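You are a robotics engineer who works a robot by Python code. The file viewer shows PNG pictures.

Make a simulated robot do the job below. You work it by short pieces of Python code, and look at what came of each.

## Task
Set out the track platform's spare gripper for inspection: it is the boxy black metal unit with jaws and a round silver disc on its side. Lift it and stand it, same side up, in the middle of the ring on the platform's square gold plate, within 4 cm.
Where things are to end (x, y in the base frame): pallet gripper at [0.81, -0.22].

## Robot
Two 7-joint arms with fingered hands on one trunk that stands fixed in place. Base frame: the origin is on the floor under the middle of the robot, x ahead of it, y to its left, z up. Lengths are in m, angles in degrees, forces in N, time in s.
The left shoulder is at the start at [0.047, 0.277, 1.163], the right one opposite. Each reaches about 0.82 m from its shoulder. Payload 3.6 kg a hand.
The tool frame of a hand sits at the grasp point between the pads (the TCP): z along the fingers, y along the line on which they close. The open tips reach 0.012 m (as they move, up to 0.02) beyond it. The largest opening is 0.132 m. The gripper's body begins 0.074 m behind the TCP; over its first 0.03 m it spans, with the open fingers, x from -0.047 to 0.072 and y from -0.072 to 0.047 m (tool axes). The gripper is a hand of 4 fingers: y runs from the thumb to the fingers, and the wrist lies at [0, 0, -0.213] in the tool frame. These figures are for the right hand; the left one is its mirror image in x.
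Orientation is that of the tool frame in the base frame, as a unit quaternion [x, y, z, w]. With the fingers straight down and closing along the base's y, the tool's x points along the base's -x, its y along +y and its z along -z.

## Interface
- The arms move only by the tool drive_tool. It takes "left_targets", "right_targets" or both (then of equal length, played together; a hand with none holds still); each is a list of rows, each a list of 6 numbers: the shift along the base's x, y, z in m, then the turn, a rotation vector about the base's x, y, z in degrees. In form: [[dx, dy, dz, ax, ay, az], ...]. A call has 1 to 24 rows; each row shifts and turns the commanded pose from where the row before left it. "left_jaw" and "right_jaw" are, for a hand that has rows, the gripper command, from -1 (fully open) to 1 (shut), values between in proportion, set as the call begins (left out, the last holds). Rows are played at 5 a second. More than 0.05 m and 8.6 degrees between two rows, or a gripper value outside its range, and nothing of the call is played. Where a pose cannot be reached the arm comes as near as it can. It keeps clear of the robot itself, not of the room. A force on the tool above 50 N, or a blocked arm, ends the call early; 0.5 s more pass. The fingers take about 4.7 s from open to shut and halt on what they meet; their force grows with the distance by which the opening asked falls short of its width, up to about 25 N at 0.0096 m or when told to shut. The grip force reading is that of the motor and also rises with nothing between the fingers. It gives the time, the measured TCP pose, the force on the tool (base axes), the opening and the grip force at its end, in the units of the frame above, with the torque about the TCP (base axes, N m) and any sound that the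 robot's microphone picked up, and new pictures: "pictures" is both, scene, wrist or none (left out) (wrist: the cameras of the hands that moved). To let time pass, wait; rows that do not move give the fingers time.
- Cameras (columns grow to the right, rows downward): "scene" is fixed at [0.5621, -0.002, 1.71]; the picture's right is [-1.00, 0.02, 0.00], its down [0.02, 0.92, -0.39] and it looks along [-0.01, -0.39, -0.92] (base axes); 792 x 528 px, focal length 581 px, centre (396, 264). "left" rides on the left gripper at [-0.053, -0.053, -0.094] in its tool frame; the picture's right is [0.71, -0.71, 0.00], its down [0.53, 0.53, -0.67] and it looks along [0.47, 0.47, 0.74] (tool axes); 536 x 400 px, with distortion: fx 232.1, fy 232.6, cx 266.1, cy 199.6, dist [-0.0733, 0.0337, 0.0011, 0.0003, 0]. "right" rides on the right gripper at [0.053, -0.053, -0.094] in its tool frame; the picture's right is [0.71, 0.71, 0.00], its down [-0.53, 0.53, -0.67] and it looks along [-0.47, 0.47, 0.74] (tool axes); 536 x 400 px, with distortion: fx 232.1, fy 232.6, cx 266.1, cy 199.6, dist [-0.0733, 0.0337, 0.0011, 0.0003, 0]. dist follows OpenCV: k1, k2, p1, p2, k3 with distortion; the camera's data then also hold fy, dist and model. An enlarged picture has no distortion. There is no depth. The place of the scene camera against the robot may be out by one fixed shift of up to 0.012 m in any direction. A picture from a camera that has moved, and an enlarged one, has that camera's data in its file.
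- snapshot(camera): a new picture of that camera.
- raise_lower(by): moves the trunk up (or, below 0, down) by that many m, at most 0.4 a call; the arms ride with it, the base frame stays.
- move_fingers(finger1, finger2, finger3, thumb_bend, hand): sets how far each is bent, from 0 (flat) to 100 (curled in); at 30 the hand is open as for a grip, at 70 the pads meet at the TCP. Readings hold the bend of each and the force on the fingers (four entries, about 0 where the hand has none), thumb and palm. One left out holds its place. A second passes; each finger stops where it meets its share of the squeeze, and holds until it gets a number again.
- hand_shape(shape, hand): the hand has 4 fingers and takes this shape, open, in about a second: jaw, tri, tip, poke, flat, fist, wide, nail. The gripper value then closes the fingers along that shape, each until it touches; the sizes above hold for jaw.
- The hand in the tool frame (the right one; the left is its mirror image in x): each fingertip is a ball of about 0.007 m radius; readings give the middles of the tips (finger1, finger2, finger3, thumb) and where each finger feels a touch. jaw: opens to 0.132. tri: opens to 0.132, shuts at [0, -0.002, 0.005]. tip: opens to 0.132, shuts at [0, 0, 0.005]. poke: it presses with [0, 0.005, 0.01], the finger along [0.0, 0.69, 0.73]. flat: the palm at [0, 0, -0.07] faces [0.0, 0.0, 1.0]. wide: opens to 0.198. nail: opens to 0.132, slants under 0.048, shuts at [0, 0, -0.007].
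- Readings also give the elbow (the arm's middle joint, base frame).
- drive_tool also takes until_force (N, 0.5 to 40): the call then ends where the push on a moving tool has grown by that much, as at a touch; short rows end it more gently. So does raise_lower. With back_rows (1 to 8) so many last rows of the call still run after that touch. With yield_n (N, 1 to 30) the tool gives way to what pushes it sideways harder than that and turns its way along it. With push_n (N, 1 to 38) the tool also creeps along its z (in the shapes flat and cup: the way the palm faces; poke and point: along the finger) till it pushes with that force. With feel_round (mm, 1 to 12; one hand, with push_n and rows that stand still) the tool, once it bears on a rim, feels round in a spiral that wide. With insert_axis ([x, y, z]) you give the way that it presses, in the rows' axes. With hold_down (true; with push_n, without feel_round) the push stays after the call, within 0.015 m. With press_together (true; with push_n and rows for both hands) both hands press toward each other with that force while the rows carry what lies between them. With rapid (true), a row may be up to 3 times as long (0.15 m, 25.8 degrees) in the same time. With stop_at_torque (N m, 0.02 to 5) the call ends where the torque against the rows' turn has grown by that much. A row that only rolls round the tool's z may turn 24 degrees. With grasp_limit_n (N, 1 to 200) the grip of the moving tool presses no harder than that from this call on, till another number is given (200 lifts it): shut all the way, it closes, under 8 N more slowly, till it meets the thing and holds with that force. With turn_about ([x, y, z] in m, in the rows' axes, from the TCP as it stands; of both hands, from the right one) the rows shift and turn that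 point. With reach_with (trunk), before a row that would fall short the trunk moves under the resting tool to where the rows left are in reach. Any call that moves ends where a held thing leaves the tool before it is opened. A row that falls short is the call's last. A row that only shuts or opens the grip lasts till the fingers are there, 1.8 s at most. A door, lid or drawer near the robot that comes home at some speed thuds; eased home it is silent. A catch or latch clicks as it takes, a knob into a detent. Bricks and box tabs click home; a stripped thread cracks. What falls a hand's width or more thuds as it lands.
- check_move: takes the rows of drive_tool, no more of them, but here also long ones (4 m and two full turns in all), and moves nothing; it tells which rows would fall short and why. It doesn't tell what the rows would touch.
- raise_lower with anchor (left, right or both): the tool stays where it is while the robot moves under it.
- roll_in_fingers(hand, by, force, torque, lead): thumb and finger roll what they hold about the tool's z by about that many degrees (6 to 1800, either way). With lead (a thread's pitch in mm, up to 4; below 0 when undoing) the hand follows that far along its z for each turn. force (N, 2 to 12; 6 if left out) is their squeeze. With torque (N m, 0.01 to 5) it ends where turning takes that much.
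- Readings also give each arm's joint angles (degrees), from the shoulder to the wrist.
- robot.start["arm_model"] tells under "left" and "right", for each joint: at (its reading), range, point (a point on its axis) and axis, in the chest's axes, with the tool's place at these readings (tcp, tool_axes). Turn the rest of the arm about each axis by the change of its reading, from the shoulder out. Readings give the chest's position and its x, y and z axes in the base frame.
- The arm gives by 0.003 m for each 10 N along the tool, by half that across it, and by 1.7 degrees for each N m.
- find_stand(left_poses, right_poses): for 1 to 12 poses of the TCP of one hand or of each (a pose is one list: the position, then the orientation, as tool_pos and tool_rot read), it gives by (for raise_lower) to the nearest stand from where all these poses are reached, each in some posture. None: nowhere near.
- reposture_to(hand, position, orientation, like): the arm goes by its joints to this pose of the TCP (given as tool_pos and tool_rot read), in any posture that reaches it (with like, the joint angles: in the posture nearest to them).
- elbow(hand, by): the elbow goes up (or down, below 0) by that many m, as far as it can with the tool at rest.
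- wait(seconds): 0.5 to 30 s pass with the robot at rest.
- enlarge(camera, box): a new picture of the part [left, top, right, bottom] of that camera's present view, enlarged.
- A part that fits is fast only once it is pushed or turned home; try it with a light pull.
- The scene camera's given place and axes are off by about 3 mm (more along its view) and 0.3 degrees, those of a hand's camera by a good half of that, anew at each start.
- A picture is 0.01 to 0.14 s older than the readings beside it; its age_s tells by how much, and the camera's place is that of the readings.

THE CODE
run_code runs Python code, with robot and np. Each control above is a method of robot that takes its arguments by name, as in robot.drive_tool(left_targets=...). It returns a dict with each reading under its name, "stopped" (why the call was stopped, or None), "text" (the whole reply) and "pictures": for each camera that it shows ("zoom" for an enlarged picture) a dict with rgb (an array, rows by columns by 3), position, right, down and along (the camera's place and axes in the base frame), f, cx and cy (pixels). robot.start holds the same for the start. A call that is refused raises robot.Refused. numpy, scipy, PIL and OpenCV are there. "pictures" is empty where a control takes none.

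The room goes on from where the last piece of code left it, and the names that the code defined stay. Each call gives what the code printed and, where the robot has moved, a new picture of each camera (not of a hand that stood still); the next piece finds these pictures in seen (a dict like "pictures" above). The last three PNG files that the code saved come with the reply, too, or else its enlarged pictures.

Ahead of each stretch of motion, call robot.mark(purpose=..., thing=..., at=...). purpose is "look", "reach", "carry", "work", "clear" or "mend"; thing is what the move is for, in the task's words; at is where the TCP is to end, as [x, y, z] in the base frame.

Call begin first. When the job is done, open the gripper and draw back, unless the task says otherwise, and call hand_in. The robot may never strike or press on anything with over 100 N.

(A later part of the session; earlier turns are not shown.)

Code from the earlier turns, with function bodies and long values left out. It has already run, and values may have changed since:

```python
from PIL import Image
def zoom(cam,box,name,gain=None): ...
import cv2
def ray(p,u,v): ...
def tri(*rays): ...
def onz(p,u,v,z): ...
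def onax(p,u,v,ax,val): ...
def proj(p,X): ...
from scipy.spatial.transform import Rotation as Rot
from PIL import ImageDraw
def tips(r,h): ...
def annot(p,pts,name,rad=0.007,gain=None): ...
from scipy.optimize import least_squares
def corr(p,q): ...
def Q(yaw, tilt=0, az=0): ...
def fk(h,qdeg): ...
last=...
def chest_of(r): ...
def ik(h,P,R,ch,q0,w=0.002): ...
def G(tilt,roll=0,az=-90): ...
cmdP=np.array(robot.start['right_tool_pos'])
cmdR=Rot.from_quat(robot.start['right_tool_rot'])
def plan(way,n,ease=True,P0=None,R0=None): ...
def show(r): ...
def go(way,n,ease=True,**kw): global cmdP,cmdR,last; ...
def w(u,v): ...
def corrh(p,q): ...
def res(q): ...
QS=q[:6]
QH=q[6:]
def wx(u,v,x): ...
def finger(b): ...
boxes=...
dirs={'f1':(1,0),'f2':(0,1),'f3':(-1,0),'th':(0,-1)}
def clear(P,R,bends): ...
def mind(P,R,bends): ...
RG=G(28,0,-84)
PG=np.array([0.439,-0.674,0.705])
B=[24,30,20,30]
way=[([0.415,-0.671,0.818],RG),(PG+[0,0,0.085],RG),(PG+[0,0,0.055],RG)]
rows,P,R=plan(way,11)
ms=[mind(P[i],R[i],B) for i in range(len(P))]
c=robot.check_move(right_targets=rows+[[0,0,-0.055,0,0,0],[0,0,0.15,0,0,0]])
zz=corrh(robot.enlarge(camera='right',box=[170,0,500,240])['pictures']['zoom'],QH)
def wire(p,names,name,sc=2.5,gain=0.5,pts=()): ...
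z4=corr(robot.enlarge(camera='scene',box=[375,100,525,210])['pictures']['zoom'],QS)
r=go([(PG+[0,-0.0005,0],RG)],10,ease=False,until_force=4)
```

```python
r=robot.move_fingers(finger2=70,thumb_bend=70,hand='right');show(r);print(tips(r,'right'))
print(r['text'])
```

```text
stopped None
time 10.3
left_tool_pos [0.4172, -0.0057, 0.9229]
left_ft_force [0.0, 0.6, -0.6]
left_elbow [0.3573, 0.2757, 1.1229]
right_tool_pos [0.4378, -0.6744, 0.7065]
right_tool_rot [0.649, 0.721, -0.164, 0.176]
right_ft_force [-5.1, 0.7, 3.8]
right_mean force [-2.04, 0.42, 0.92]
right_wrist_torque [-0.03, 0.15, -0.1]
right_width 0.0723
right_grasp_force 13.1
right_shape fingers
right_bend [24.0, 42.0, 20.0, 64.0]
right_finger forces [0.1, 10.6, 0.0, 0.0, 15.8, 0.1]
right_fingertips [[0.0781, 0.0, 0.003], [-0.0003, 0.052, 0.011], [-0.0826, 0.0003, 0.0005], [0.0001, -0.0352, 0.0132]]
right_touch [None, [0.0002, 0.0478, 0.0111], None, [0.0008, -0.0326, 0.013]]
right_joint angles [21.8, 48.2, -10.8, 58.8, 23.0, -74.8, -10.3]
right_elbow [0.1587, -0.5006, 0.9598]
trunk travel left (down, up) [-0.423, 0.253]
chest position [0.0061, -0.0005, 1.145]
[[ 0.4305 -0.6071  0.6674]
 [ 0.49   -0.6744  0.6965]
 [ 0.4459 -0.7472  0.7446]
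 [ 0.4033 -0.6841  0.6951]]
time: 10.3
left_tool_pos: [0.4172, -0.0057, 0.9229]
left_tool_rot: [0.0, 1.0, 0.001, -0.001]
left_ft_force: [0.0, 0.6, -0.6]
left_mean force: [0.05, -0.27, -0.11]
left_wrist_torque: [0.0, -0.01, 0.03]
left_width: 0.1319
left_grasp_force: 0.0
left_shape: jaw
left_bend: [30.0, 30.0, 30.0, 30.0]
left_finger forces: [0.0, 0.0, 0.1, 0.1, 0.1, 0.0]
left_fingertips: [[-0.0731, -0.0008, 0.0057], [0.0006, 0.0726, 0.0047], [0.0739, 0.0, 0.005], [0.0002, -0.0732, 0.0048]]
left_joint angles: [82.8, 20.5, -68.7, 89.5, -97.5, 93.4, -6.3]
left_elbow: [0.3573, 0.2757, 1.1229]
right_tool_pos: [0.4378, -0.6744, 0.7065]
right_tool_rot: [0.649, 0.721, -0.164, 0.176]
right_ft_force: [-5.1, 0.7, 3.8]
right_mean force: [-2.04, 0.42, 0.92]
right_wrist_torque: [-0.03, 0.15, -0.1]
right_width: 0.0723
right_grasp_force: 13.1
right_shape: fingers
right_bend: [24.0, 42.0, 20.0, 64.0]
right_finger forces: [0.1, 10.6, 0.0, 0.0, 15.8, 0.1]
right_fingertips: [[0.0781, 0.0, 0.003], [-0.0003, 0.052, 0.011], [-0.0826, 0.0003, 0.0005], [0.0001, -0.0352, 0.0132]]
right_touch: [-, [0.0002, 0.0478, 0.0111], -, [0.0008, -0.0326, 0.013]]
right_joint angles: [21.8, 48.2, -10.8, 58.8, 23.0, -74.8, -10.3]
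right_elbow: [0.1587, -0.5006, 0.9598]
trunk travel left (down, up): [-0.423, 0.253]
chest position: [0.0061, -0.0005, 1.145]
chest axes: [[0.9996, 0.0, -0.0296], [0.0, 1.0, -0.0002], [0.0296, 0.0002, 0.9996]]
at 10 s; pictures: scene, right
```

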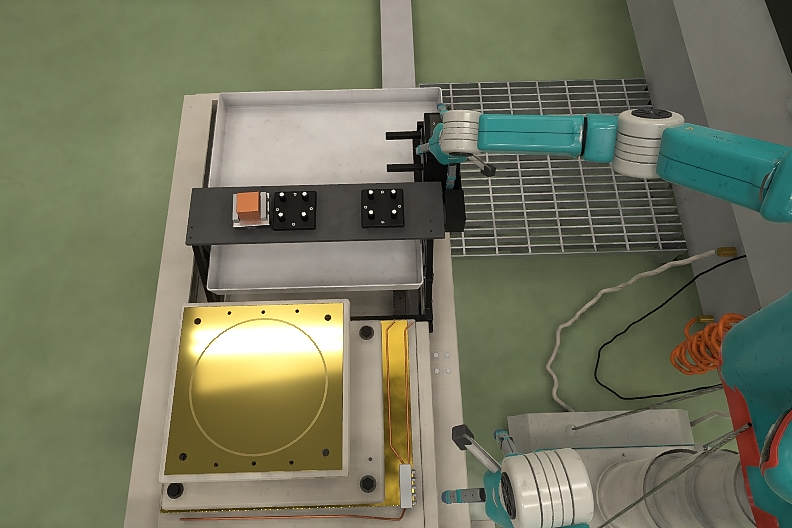

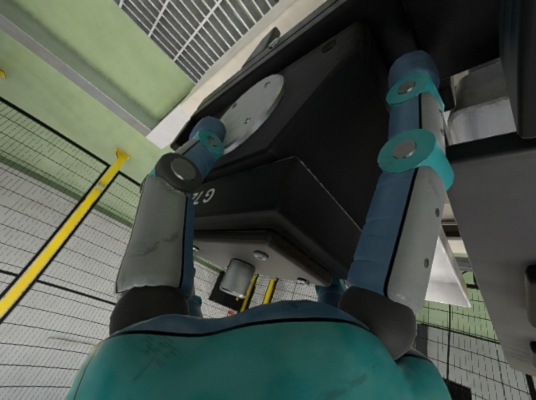

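```python
r=robot.move_fingers(finger1=45,finger3=45,hand='right');show(r);print(tips(r,'right'))
Rm=Rot.from_quat(r['right_tool_rot'])
print([None if t is None else (Rm.apply(t)+r['right_tool_pos']).round(4) for t in r['right_touch']])
```

```text
stopped None
time 11.2
left_tool_pos [0.4172, -0.0056, 0.9229]
left_ft_force [-0.6, -0.3, 0.8]
left_elbow [0.3573, 0.2757, 1.1229]
right_tool_pos [0.4376, -0.6749, 0.7065]
right_tool_rot [0.649, 0.721, -0.166, 0.176]
right_ft_force [-5.9, -0.2, 2.9]
right_mean force [-5.46, -0.44, 2.53]
right_wrist_torque [-0.17, 0.18, -0.09]
right_width 0.0654
right_grasp_force 20.4
right_shape fingers
right_bend [30.0, 40.0, 26.0, 65.0]
right_finger forces [4.5, 12.4, 5.8, 0.1, 18.4, 0.0]
right_fingertips [[0.0727, -0.0006, 0.0048], [-0.0002, 0.0545, 0.0096], [-0.0773, 0.0009, 0.003], [-0.0002, -0.0319, 0.0129]]
right_touch [[0.0688, 0.0006, 0.0063], [0.0004, 0.0519, 0.0094], [-0.0738, -0.0005, 0.0056], [0.0001, -0.029, 0.0127]]
right_joint angles [21.9, 48.2, -11.0, 58.7, 22.8, -74.8, -10.2]
right_elbow [0.1563, -0.5013, 0.9611]
trunk travel left (down, up) [-0.423, 0.253]
chest position [0.0061, -0.0004, 1.1449]
[[ 0.4303 -0.6134  0.6681]
 [ 0.4922 -0.674   0.6975]
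 [ 0.446  -0.7441  0.7401]
 [ 0.4064 -0.6844  0.6956]]
[array([ 0.4319, -0.6174,  0.6686]), array([ 0.4895, -0.6736,  0.6974]), array([ 0.4443, -0.7424,  0.7362]), array([ 0.4092, -0.6837,  0.6956])]
at 11 s; pictures: scene, right
```

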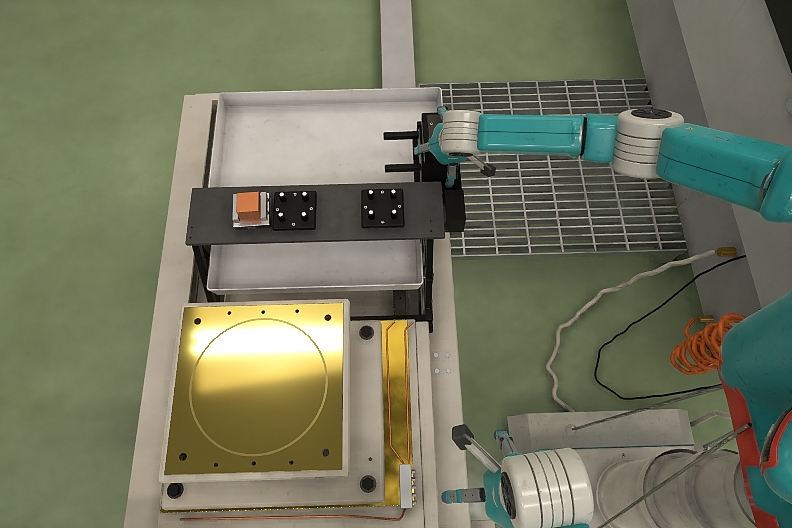

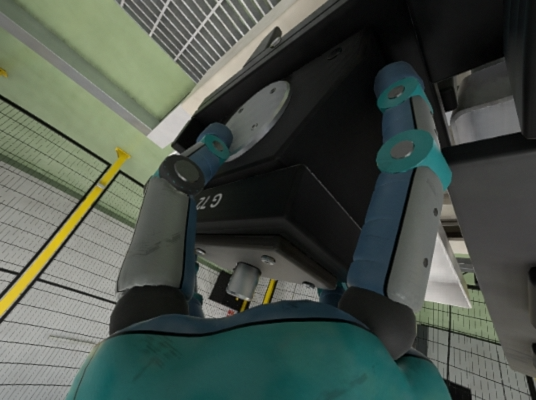

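```python
Wg=seen['right']
robot.mark(purpose='carry',thing='spare gripper',at=[0.80,-0.235,0.695])
r=go([(cmdP+[0,0,0.016],RG)],6);print(tips(r,'right'))
```

```text
stopped None
time 12.9
left_tool_pos [0.4201, -0.0065, 0.9229]
left_ft_force [0.2, 1.1, 0.3]
left_elbow [0.3591, 0.2788, 1.1231]
right_tool_pos [0.4375, -0.6751, 0.7167]
right_tool_rot [0.649, 0.725, -0.16, 0.17]
right_ft_force [-0.5, -0.4, -14.9]
right_wrist_torque [0.21, 0.34, 0.01]
right_width 0.0608
right_grasp_force 18.4
right_shape fingers
right_bend [32.0, 39.0, 32.0, 66.0]
right_finger forces [1.9, 12.7, 5.8, 0.1, 16.3, 0.0]
right_fingertips [[0.0691, 0.0001, 0.0062], [0.0, 0.0566, 0.0096], [-0.07, -0.0008, 0.0063], [0.0004, -0.0302, 0.0126]]
right_touch [[0.0657, -0.0004, 0.0102], [0.0001, 0.0532, 0.0085], [-0.0664, -0.0023, -0.0001], [0.0002, -0.0275, 0.0129]]
right_joint angles [21.4, 49.3, -10.1, 60.8, 24.2, -76.6, -10.9]
right_elbow [0.1501, -0.5061, 0.9639]
trunk travel left (down, up) [-0.423, 0.253]
chest position [0.0088, -0.0011, 1.1446]
[[ 0.4309 -0.6167  0.6798]
 [ 0.4941 -0.6734  0.7075]
 [ 0.444  -0.74    0.7428]
 [ 0.4079 -0.6837  0.7056]]
at 13 s; pictures: scene, right
```

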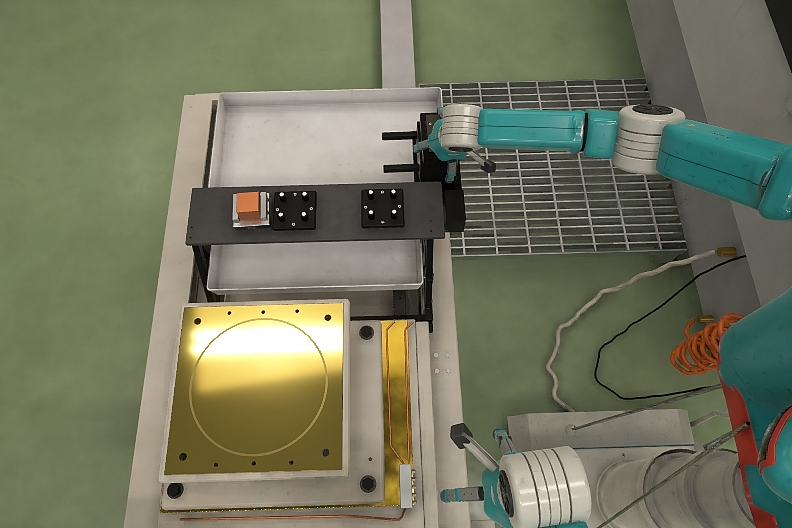

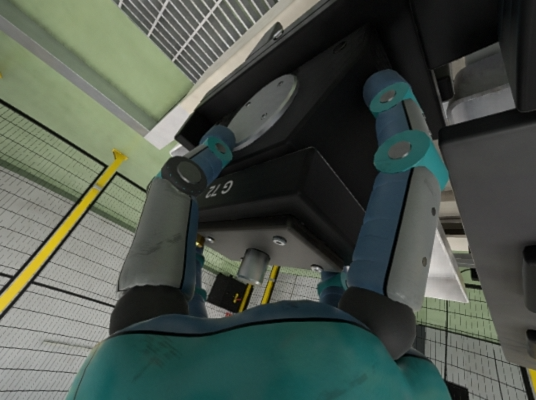

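```python
Wl=seen['right']
zz=corrh(robot.enlarge(camera='right',box=[130,10,470,300])['pictures']['zoom'],QH)
wire(zz,['blk','foot'],'a.png',pts=tips(last,'right'),gain=0.42)
z4=corr(robot.enlarge(camera='scene',box=[375,100,525,210])['pictures']['zoom'],QS)
wire(z4,['foot'],'b.png',sc=1.5,gain=0.5,pts=tips(last,'right'))
```

```text
at 13 s; pictures: a.png, b.png
```

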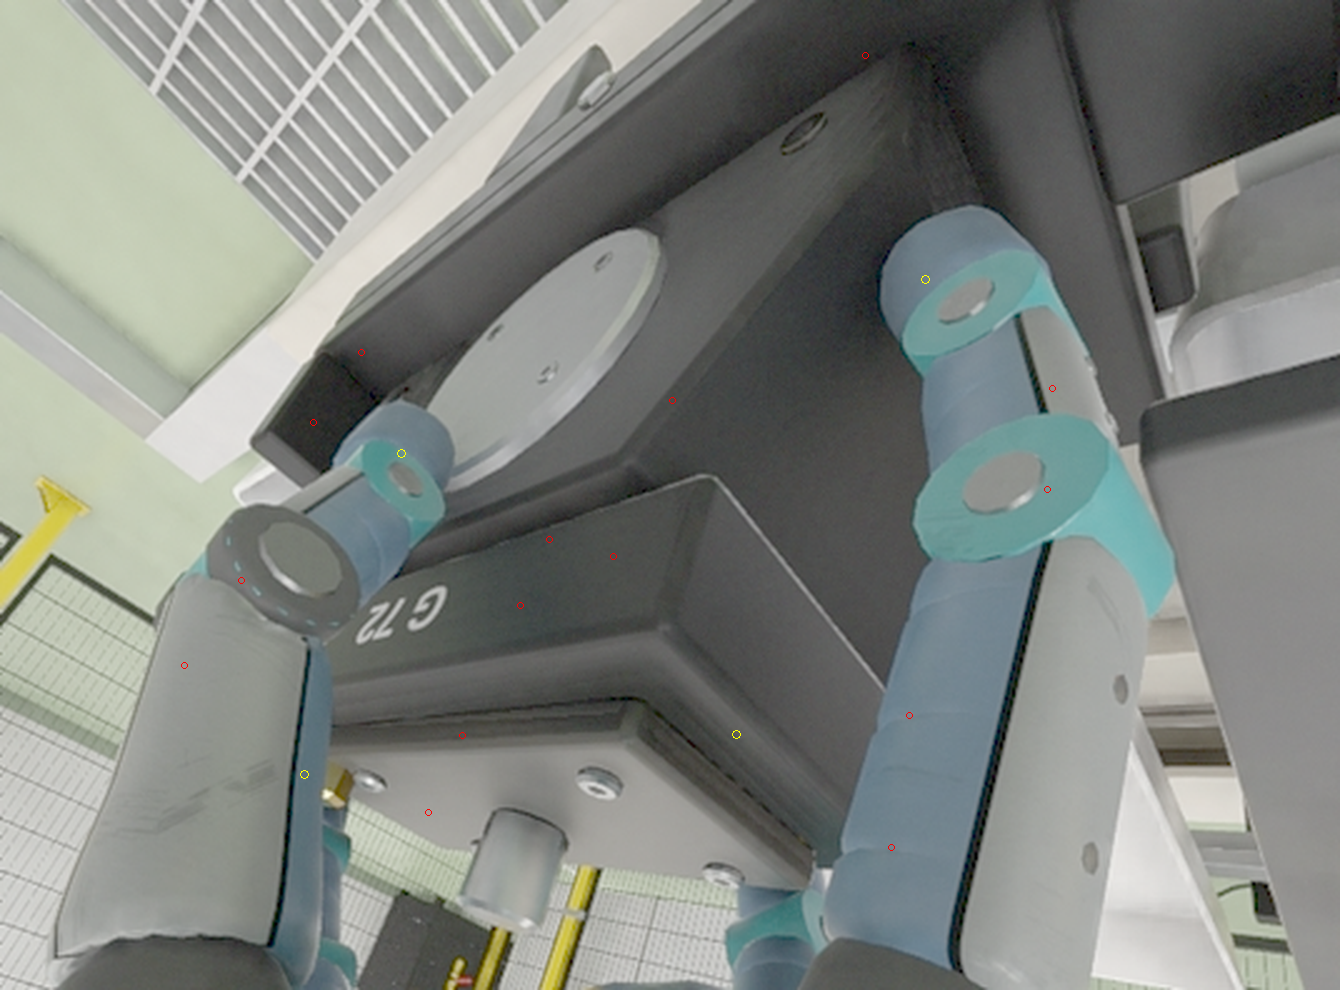

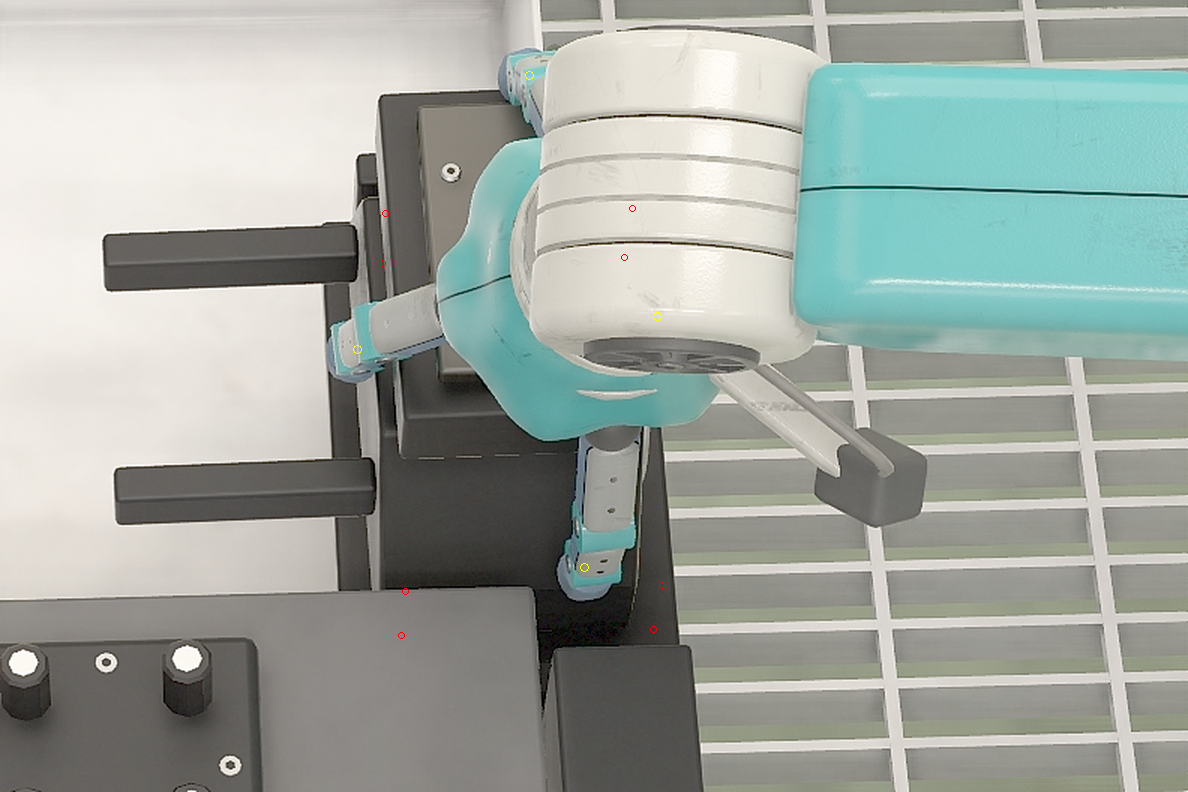

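```python
M={'s--':[0.43,-0.7062,0.7444],'s+-':[0.4589,-0.7062,0.7446],'s-+':[0.4299,-0.6512,0.7443],'s++':[0.4588,-0.6512,0.7443]}
M['dA']=wx(786,336,0.4035);M['dB']=wx(754,427,0.4035);M['dC']=wx(646,302,0.4035);M['dD']=wx(604,388,0.4035);M['fs']=wx(957,361,0.4075)
def s15(u,v):return (u/1.5-.17,v/1.5-.17)
def s25(u,v):return (u/2.5-.3,v/2.5-.3)
M['j-']=onz(z4,*s15(136,231),0.694);M['j+']=onz(z4,*s15(142,463),0.694);M['c+-']=onz(z4,*s15(412,94),0.736);M['b++']=onz(z4,*s15(428,457),0.715);M['jb+']=onz(z4,*s15(402,457),0.694)
C0=np.array([0.4445,-0.6815,0.69])
def fitpose(obs,x0=None):
    def f(x):
        R=Rot.from_rotvec(x[3:]);r=[]
        for p,k,uv in obs:
            X=R.apply(np.array(M[k])-C0)+C0+x[:3];o,d=ray(p,*uv);r+=list(np.cross(X-o,d)*1000)
        return r
    s=least_squares(f,np.zeros(6) if x0 is None else x0,x_scale=0.01)
    print('shift',s.x[:3].round(4),'rot',np.degrees(s.x[3:]).round(1),'rms mm',round(np.sqrt(2*s.cost/len(obs)),2));return s.x
ow=[(zz,'s--',s25(369,779)),(zz,'s-+',s25(599,786)),(zz,'s++',s25(722,876)),(zz,'dA',s25(602,261)),(zz,'dB',s25(547,372)),(zz,'dC',s25(495,331)),(zz,'fs',s25(802,134))]
os_=[(z4,'j-',s15(104,235)),(z4,'j+',s15(114,468)),(z4,'c+-',s15(378,95)),(z4,'b++',s15(400,458)),(z4,'jb+',s15(374,459)),(z4,'s+-',s15(451,172))]
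x=fitpose(ow);x=fitpose(ow+os_)
for c in([.4075,-.747,.645],[.4815,-.747,.645],[.4075,-.616,.645],[.4815,-.616,.645]):print(Rot.from_rotvec(x[3:]).apply(c-C0)+C0+x[:3])
print(M)
```

```text
shift [ 0.0094 -0.0003  0.0012] rot [0.  0.6 0.8] rms mm 0.29
shift [0.0089 0.0005 0.0019] rot [-0.3  0.1  1.1] rms mm 0.4
[ 0.4176 -0.7475  0.6473]
[ 0.4915 -0.7461  0.6472]
[ 0.4151 -0.6165  0.6465]
[ 0.4891 -0.6151  0.6464]
{'s--': [0.43, -0.7062, 0.7444], 's+-': [0.4589, -0.7062, 0.7446], 's-+': [0.4299, -0.6512, 0.7443], 's++': [0.4588, -0.6512, 0.7443], 'dA': array([ 0.4035, -0.6605,  0.6651]), 'dB': array([ 0.4035, -0.6598,  0.6926]), 'dC': array([ 0.4035, -0.6872,  0.6655]), 'dD': array([ 0.4035, -0.6871,  0.6926]), 'fs': array([ 0.4075, -0.6295,  0.6543]), 'j-': array([ 0.5565, -0.7253,  0.694 ]), 'j+': array([ 0.5564, -0.6458,  0.694 ]), 'c+-': array([ 0.4769, -0.7398,  0.736 ]), 'b++': array([ 0.4765, -0.6321,  0.715 ]), 'jb+': array([ 0.4822, -0.6458,  0.694 ])}
at 13 s; pictures: none, as the robot has not moved
```

```python
r=robot.wait(seconds=1.0);show(r)
zz2=corrh(robot.enlarge(camera='right',box=[130,10,470,300])['pictures']['zoom'],QH)
z5=corr(robot.enlarge(camera='scene',box=[375,100,525,210])['pictures']['zoom'],QS)
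def track(pa,pb,obs):
    g=lambda p:(255*(cv2.cvtColor(p['rgb'],cv2.COLOR_RGB2GRAY)/255.)**0.5).astype(np.uint8)
    P0=np.array([o[2] for o in obs],np.float32)[:,None]
    P1,st,e=cv2.calcOpticalFlowPyrLK(g(pa),g(pb),P0,None,winSize=(17,17),maxLevel=2)
    print((P1-P0)[:,0].round(1).tolist())
    return [(pb,o[1],tuple(p[0])) for o,p in zip(obs,P1)]
ow2=track(zz,zz2,ow);os2=track(z4,z5,os_);fitpose(ow2);fitpose(ow2+os2)
```

```text
stopped None
time 13.9
left_tool_pos [0.4201, -0.0065, 0.9227]
left_ft_force [-1.1, 0.0, 0.7]
left_elbow [0.3575, 0.2765, 1.1261]
right_tool_pos [0.4378, -0.6755, 0.7171]
right_tool_rot [0.648, 0.724, -0.161, 0.17]
right_ft_force [-0.6, 0.3, -15.3]
right_mean force [-0.25, 0.13, -14.68]
right_wrist_torque [0.24, 0.34, -0.02]
right_width 0.0602
right_grasp_force 18.5
right_shape fingers
right_bend [33.0, 39.0, 32.0, 66.0]
right_finger forces [1.5, 13.1, 5.5, 0.0, 16.5, 0.0]
right_fingertips [[0.0676, 0.0, 0.006], [0.0, 0.0566, 0.0096], [-0.07, -0.0008, 0.0063], [0.0004, -0.0302, 0.0126]]
right_touch [[0.0651, -0.0004, 0.0102], [-0.0003, 0.0534, 0.0081], [-0.0658, -0.0017, -0.0009], [-0.0003, -0.0272, 0.0129]]
right_joint angles [21.4, 49.3, -10.1, 60.8, 24.2, -76.6, -10.9]
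right_elbow [0.1525, -0.5071, 0.9628]
trunk travel left (down, up) [-0.423, 0.253]
chest position [0.0088, -0.0011, 1.1447]
[[0.10000000149011612, -0.0], [1.100000023841858, -0.800000011920929], [0.8999999761581421, -0.6000000238418579], [0.10000000149011612, -0.10000000149011612], [0.30000001192092896, -0.30000001192092896], [-0.20000000298023224, 0.20000000298023224], [-0.30000001192092896, -0.0]]
[[-0.699999988079071, -2.4000000953674316], [-1.0, -1.600000023841858], [-0.5, -1.899999976158142], [-0.8999999761581421, -1.399999976158142], [-0.8999999761581421, -1.399999976158142], [-0.4000000059604645, -1.399999976158142]]
shift [ 0.0096 -0.0009  0.0016] rot [-0.5  0.5  0.7] rms mm 0.3
shift [ 0.0092 -0.0002  0.0022] rot [-0.7  0.1  1. ] rms mm 0.38
at 14 s; pictures: scene, 311_zoom.png, 312_zoom.png
```

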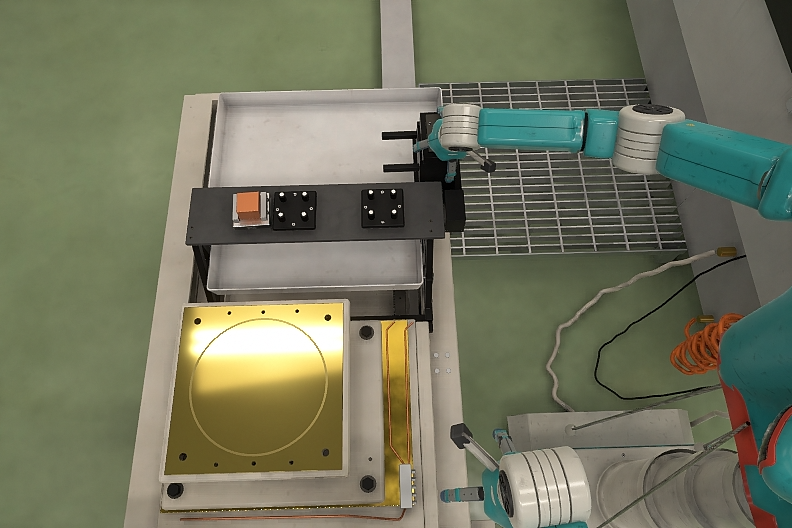

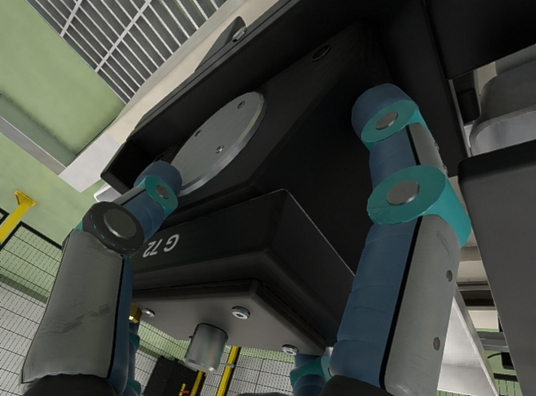

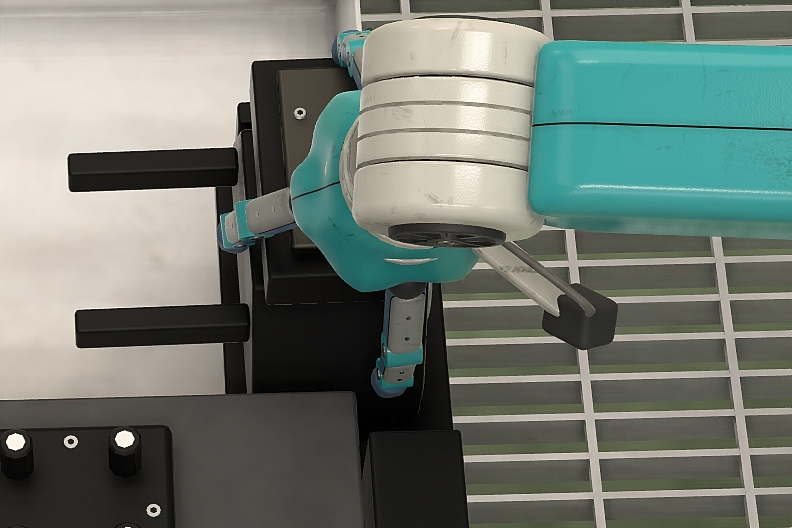

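```python
r=robot.move_fingers(finger2=80,thumb_bend=73,hand='right');show(r)
def look():
    global zz2,ow2
    z=corrh(robot.enlarge(camera='right',box=[130,10,470,300])['pictures']['zoom'],QH)
    ow2=track(zz2,z,ow2);zz2=z
    x=fitpose(ow2);return x
x=look()
```

```text
stopped None
time 14.7
left_tool_pos [0.4186, -0.006, 0.9217]
left_ft_force [-0.4, 0.0, 0.2]
left_elbow [0.3575, 0.2765, 1.1261]
right_tool_pos [0.437, -0.676, 0.72]
right_tool_rot [0.647, 0.724, -0.161, 0.174]
right_ft_force [-1.2, -0.4, -3.6]
right_mean force [-1.6, -0.48, -8.15]
right_wrist_torque [0.23, 0.39, 0.16]
right_width 0.0563
right_grasp_force 16.7
right_shape fingers
right_bend [33.0, 37.0, 33.0, 67.0]
right_finger forces [2.4, 5.2, 8.7, 0.1, 17.8, 0.0]
right_fingertips [[0.0672, -0.0002, 0.0062], [0.0005, 0.0605, 0.0079], [-0.0669, 0.0011, 0.0065], [0.0, -0.0233, 0.0118]]
right_touch [[0.0642, -0.0002, 0.0102], [0.0006, 0.0566, 0.0076], [-0.0668, -0.0039, -0.0032], [-0.0007, -0.0205, 0.0118]]
right_joint angles [21.3, 49.6, -10.0, 61.4, 24.3, -76.9, -11.0]
right_elbow [0.1532, -0.5092, 0.9685]
trunk travel left (down, up) [-0.423, 0.253]
chest position [0.0066, -0.0018, 1.145]
[[9.100000381469727, -9.100000381469727], [14.100000381469727, -7.699999809265137], [7.5, -8.899999618530273], [12.800000190734863, -4.800000190734863], [14.899999618530273, -4.400000095367432], [10.600000381469727, -6.599999904632568], [-36.0, 33.099998474121094]]
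shift [ 0.0128 -0.0067 -0.0014] rot [-3.2  1.5 -1.8] rms mm 6.5
at 15 s; pictures: scene, right, 315_zoom.png
```

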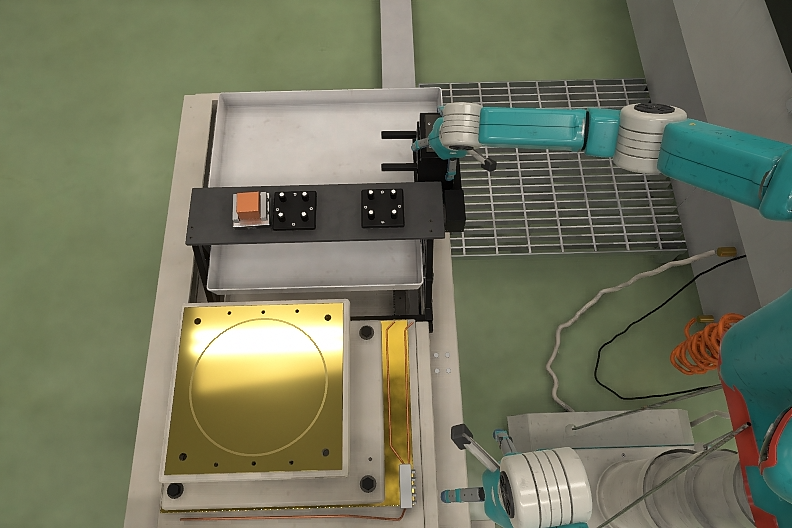

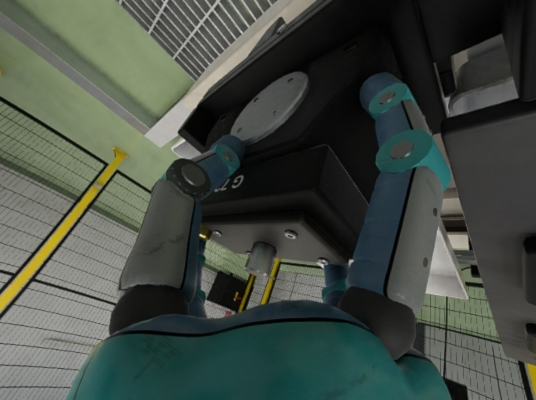

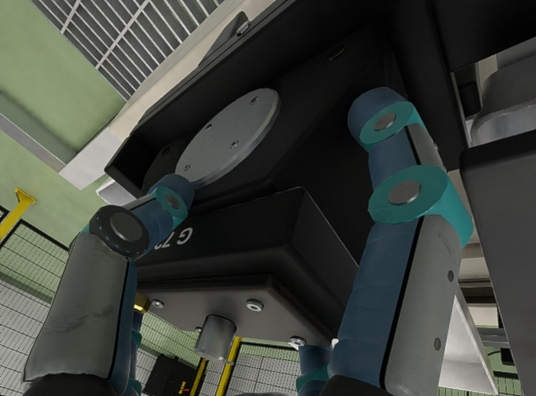

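```python
z6=corr(robot.enlarge(camera='scene',box=[375,100,525,210])['pictures']['zoom'],QS)
os3=track(z5,z6,os2)
ow2=ow2[:6];fitpose(ow2);x=fitpose(ow2+os3)
wire(zz2,[],'a.png',pts=tips(r,'right'),gain=0.42)
wire(z6,[],'b.png',sc=1.5,gain=0.5,pts=tips(r,'right'))
Rm=Rot.from_quat(r['right_tool_rot'])
print([None if t is None else (Rm.apply(t)+r['right_tool_pos']).round(4) for t in r['right_touch']])
print('ledge +x edge',onz(z6,*s15(324,225),0.645))
```

```text
[[-1.5, -4.400000095367432], [-8.600000381469727, -5.5], [-1.2000000476837158, 0.30000001192092896], [-10.100000381469727, -0.20000000298023224], [-9.100000381469727, -1.7999999523162842], [-4.300000190734863, 0.800000011920929]]
shift [0.0105 0.0005 0.0005] rot [ 0.2  1.  -1.4] rms mm 0.25
shift [ 0.011  -0.0001  0.0003] rot [-0.1  0.7 -1.4] rms mm 0.36
[array([ 0.4307, -0.6241,  0.6814]), array([ 0.4935, -0.6727,  0.7125]), array([ 0.4398, -0.7339,  0.7536]), array([ 0.4172, -0.6843,  0.71  ])]
ledge +x edge [ 0.4989 -0.7613  0.645 ]
at 15 s; pictures: a.png, b.png
```

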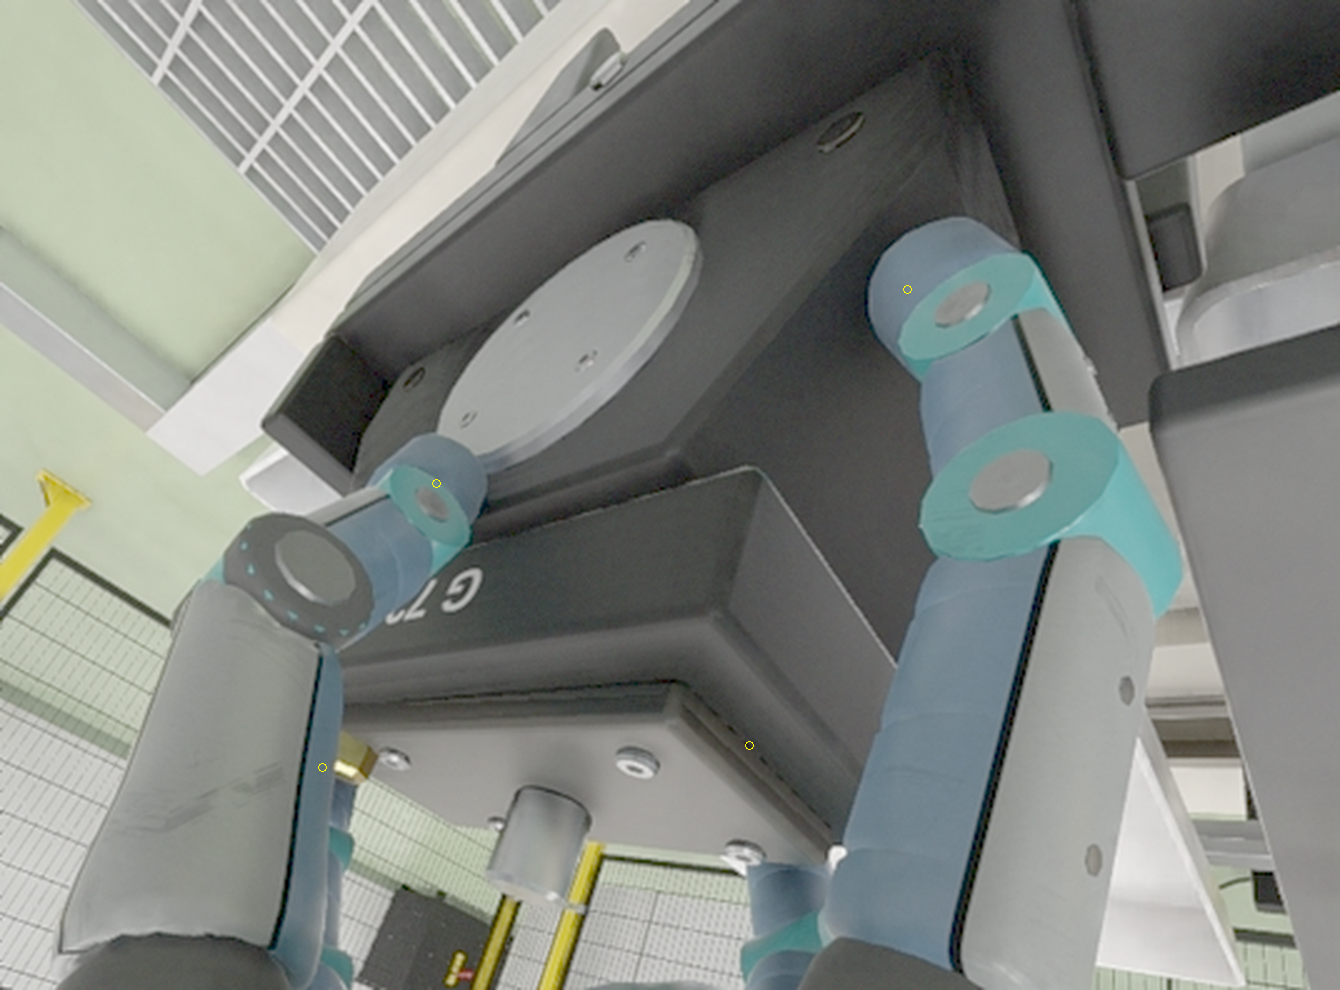

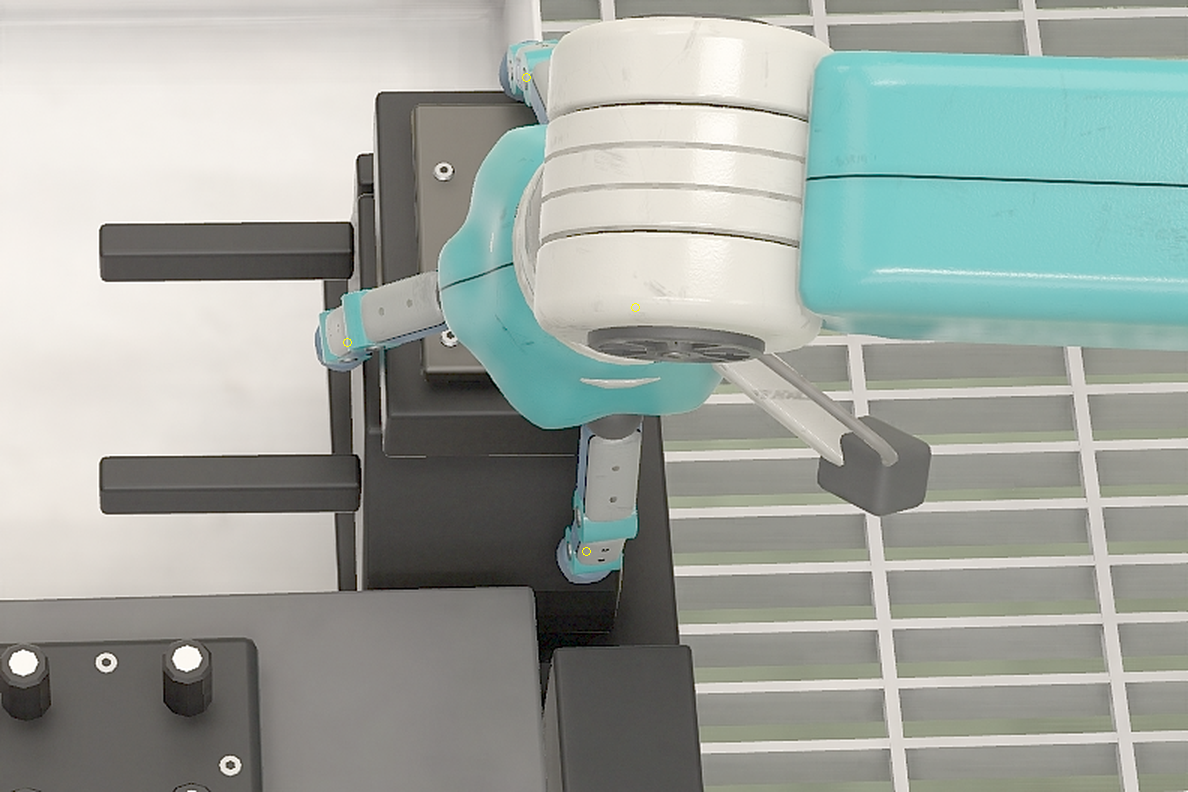

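```python
robot.mark(purpose='mend',thing='spare gripper',at=[0.440,-0.679,0.697])
r=go([(cmdP+[-0.015,0,-0.001],RG)],5)
z7=corr(robot.enlarge(camera='scene',box=[375,100,525,210])['pictures']['zoom'],QS)
os4=track(z6,z7,os3);x=look();x=fitpose(ow2+os4)
if abs(x[0])<0.005:
    r=robot.move_fingers(finger1=24,finger2=34,finger3=16,thumb_bend=38,hand='right');show(r)
    z8=corr(robot.enlarge(camera='scene',box=[375,100,525,210])['pictures']['zoom'],QS)
    os4=track(z7,z8,os4);x=look();x=fitpose(ow2+os4)
```

```text
stopped None
time 16.0
left_tool_pos [0.4188, -0.006, 0.9217]
left_ft_force [-0.1, -0.1, 0.1]
left_elbow [0.3575, 0.2765, 1.1261]
right_tool_pos [0.4253, -0.6734, 0.7203]
right_tool_rot [0.649, 0.723, -0.159, 0.175]
right_ft_force [3.1, -0.8, -5.0]
right_wrist_torque [0.23, 0.27, -0.03]
right_width 0.0557
right_grasp_force 16.0
right_shape fingers
right_bend [33.0, 36.0, 33.0, 67.0]
right_finger forces [3.2, 7.4, 8.2, 0.0, 14.2, 0.0]
right_fingertips [[0.0672, -0.0002, 0.0062], [0.0002, 0.0628, 0.0063], [-0.0684, 0.0003, 0.0065], [-0.0005, -0.0214, 0.011]]
right_touch [[0.0646, -0.0012, 0.0099], [0.001, 0.0591, 0.0054], [-0.0663, -0.003, -0.0017], [0.0006, -0.0182, 0.0103]]
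right_joint angles [18.3, 50.4, -9.0, 65.4, 24.8, -77.8, -9.8]
right_elbow [0.1336, -0.5114, 0.963]
trunk travel left (down, up) [-0.423, 0.253]
chest position [0.0069, -0.0017, 1.145]
[[25.600000381469727, -9.199999809265137], [17.0, -9.800000190734863], [27.700000762939453, -1.7000000476837158], [14.399999618530273, -29.0], [0.6000000238418579, -54.400001525878906], [24.600000381469727, -0.30000001192092896]]
[[0.8999999761581421, 2.5], [5.5, 6.900000095367432], [1.7999999523162842, 5.099999904632568], [7.099999904632568, 4.699999809265137], [21.0, -10.199999809265137], [2.299999952316284, 3.700000047683716]]
shift [-0.0003  0.0023  0.0024] rot [-1.9 -2.  -5.1] rms mm 2.41
shift [ 0.0029 -0.0025 -0.0016] rot [ 2.9  1.1 -6.1] rms mm 6.9
stopped None
time 17.3
left_tool_pos [0.4184, -0.0056, 0.9218]
left_ft_force [0.2, 0.6, 0.6]
left_elbow [0.3575, 0.2765, 1.1261]
right_tool_pos [0.4234, -0.6744, 0.7218]
right_tool_rot [0.649, 0.722, -0.161, 0.178]
right_ft_force [1.1, -0.4, -0.7]
right_mean force [0.76, -0.08, -0.86]
right_wrist_torque [0.0, -0.01, -0.05]
right_width 0.0878
right_grasp_force 0.4
right_shape fingers
right_bend [24.0, 34.0, 16.0, 34.0]
right_finger forces [0.1, 0.7, 0.0, 0.0, 0.0, 0.1]
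right_fingertips [[0.0786, -0.0005, 0.0017], [-0.0004, 0.0657, 0.0048], [-0.0862, -0.0004, -0.0022], [-0.0003, -0.0664, 0.0046]]
right_touch [None, [0.0019, 0.0608, 0.0064], None, None]
right_joint angles [17.7, 50.4, -9.0, 66.1, 24.4, -77.7, -9.2]
right_elbow [0.1319, -0.5157, 0.9617]
trunk travel left (down, up) [-0.423, 0.253]
chest position [0.0073, 0.0003, 1.1447]
[[1.600000023841858, -0.8999999761581421], [1.0, -0.800000011920929], [1.7000000476837158, -0.4000000059604645], [0.8999999761581421, -0.10000000149011612], [-0.699999988079071, -1.0], [1.2000000476837158, -0.30000001192092896]]
[[-20.0, 1.5], [3.9000000953674316, 1.7000000476837158], [2.4000000953674316, 0.4000000059604645], [3.700000047683716, 1.600000023841858], [3.9000000953674316, 3.299999952316284], [3.5, 1.0]]
shift [-0.0044  0.0023  0.0087] rot [ -6.4  -6.9 -10.3] rms mm 2.03
shift [ 0.002  -0.0013  0.0006] rot [ 2.9  0.4 -6.1] rms mm 7.5
at 17 s; pictures: scene, right, 320_zoom.png, 322_zoom.png, 323_zoom.png
```

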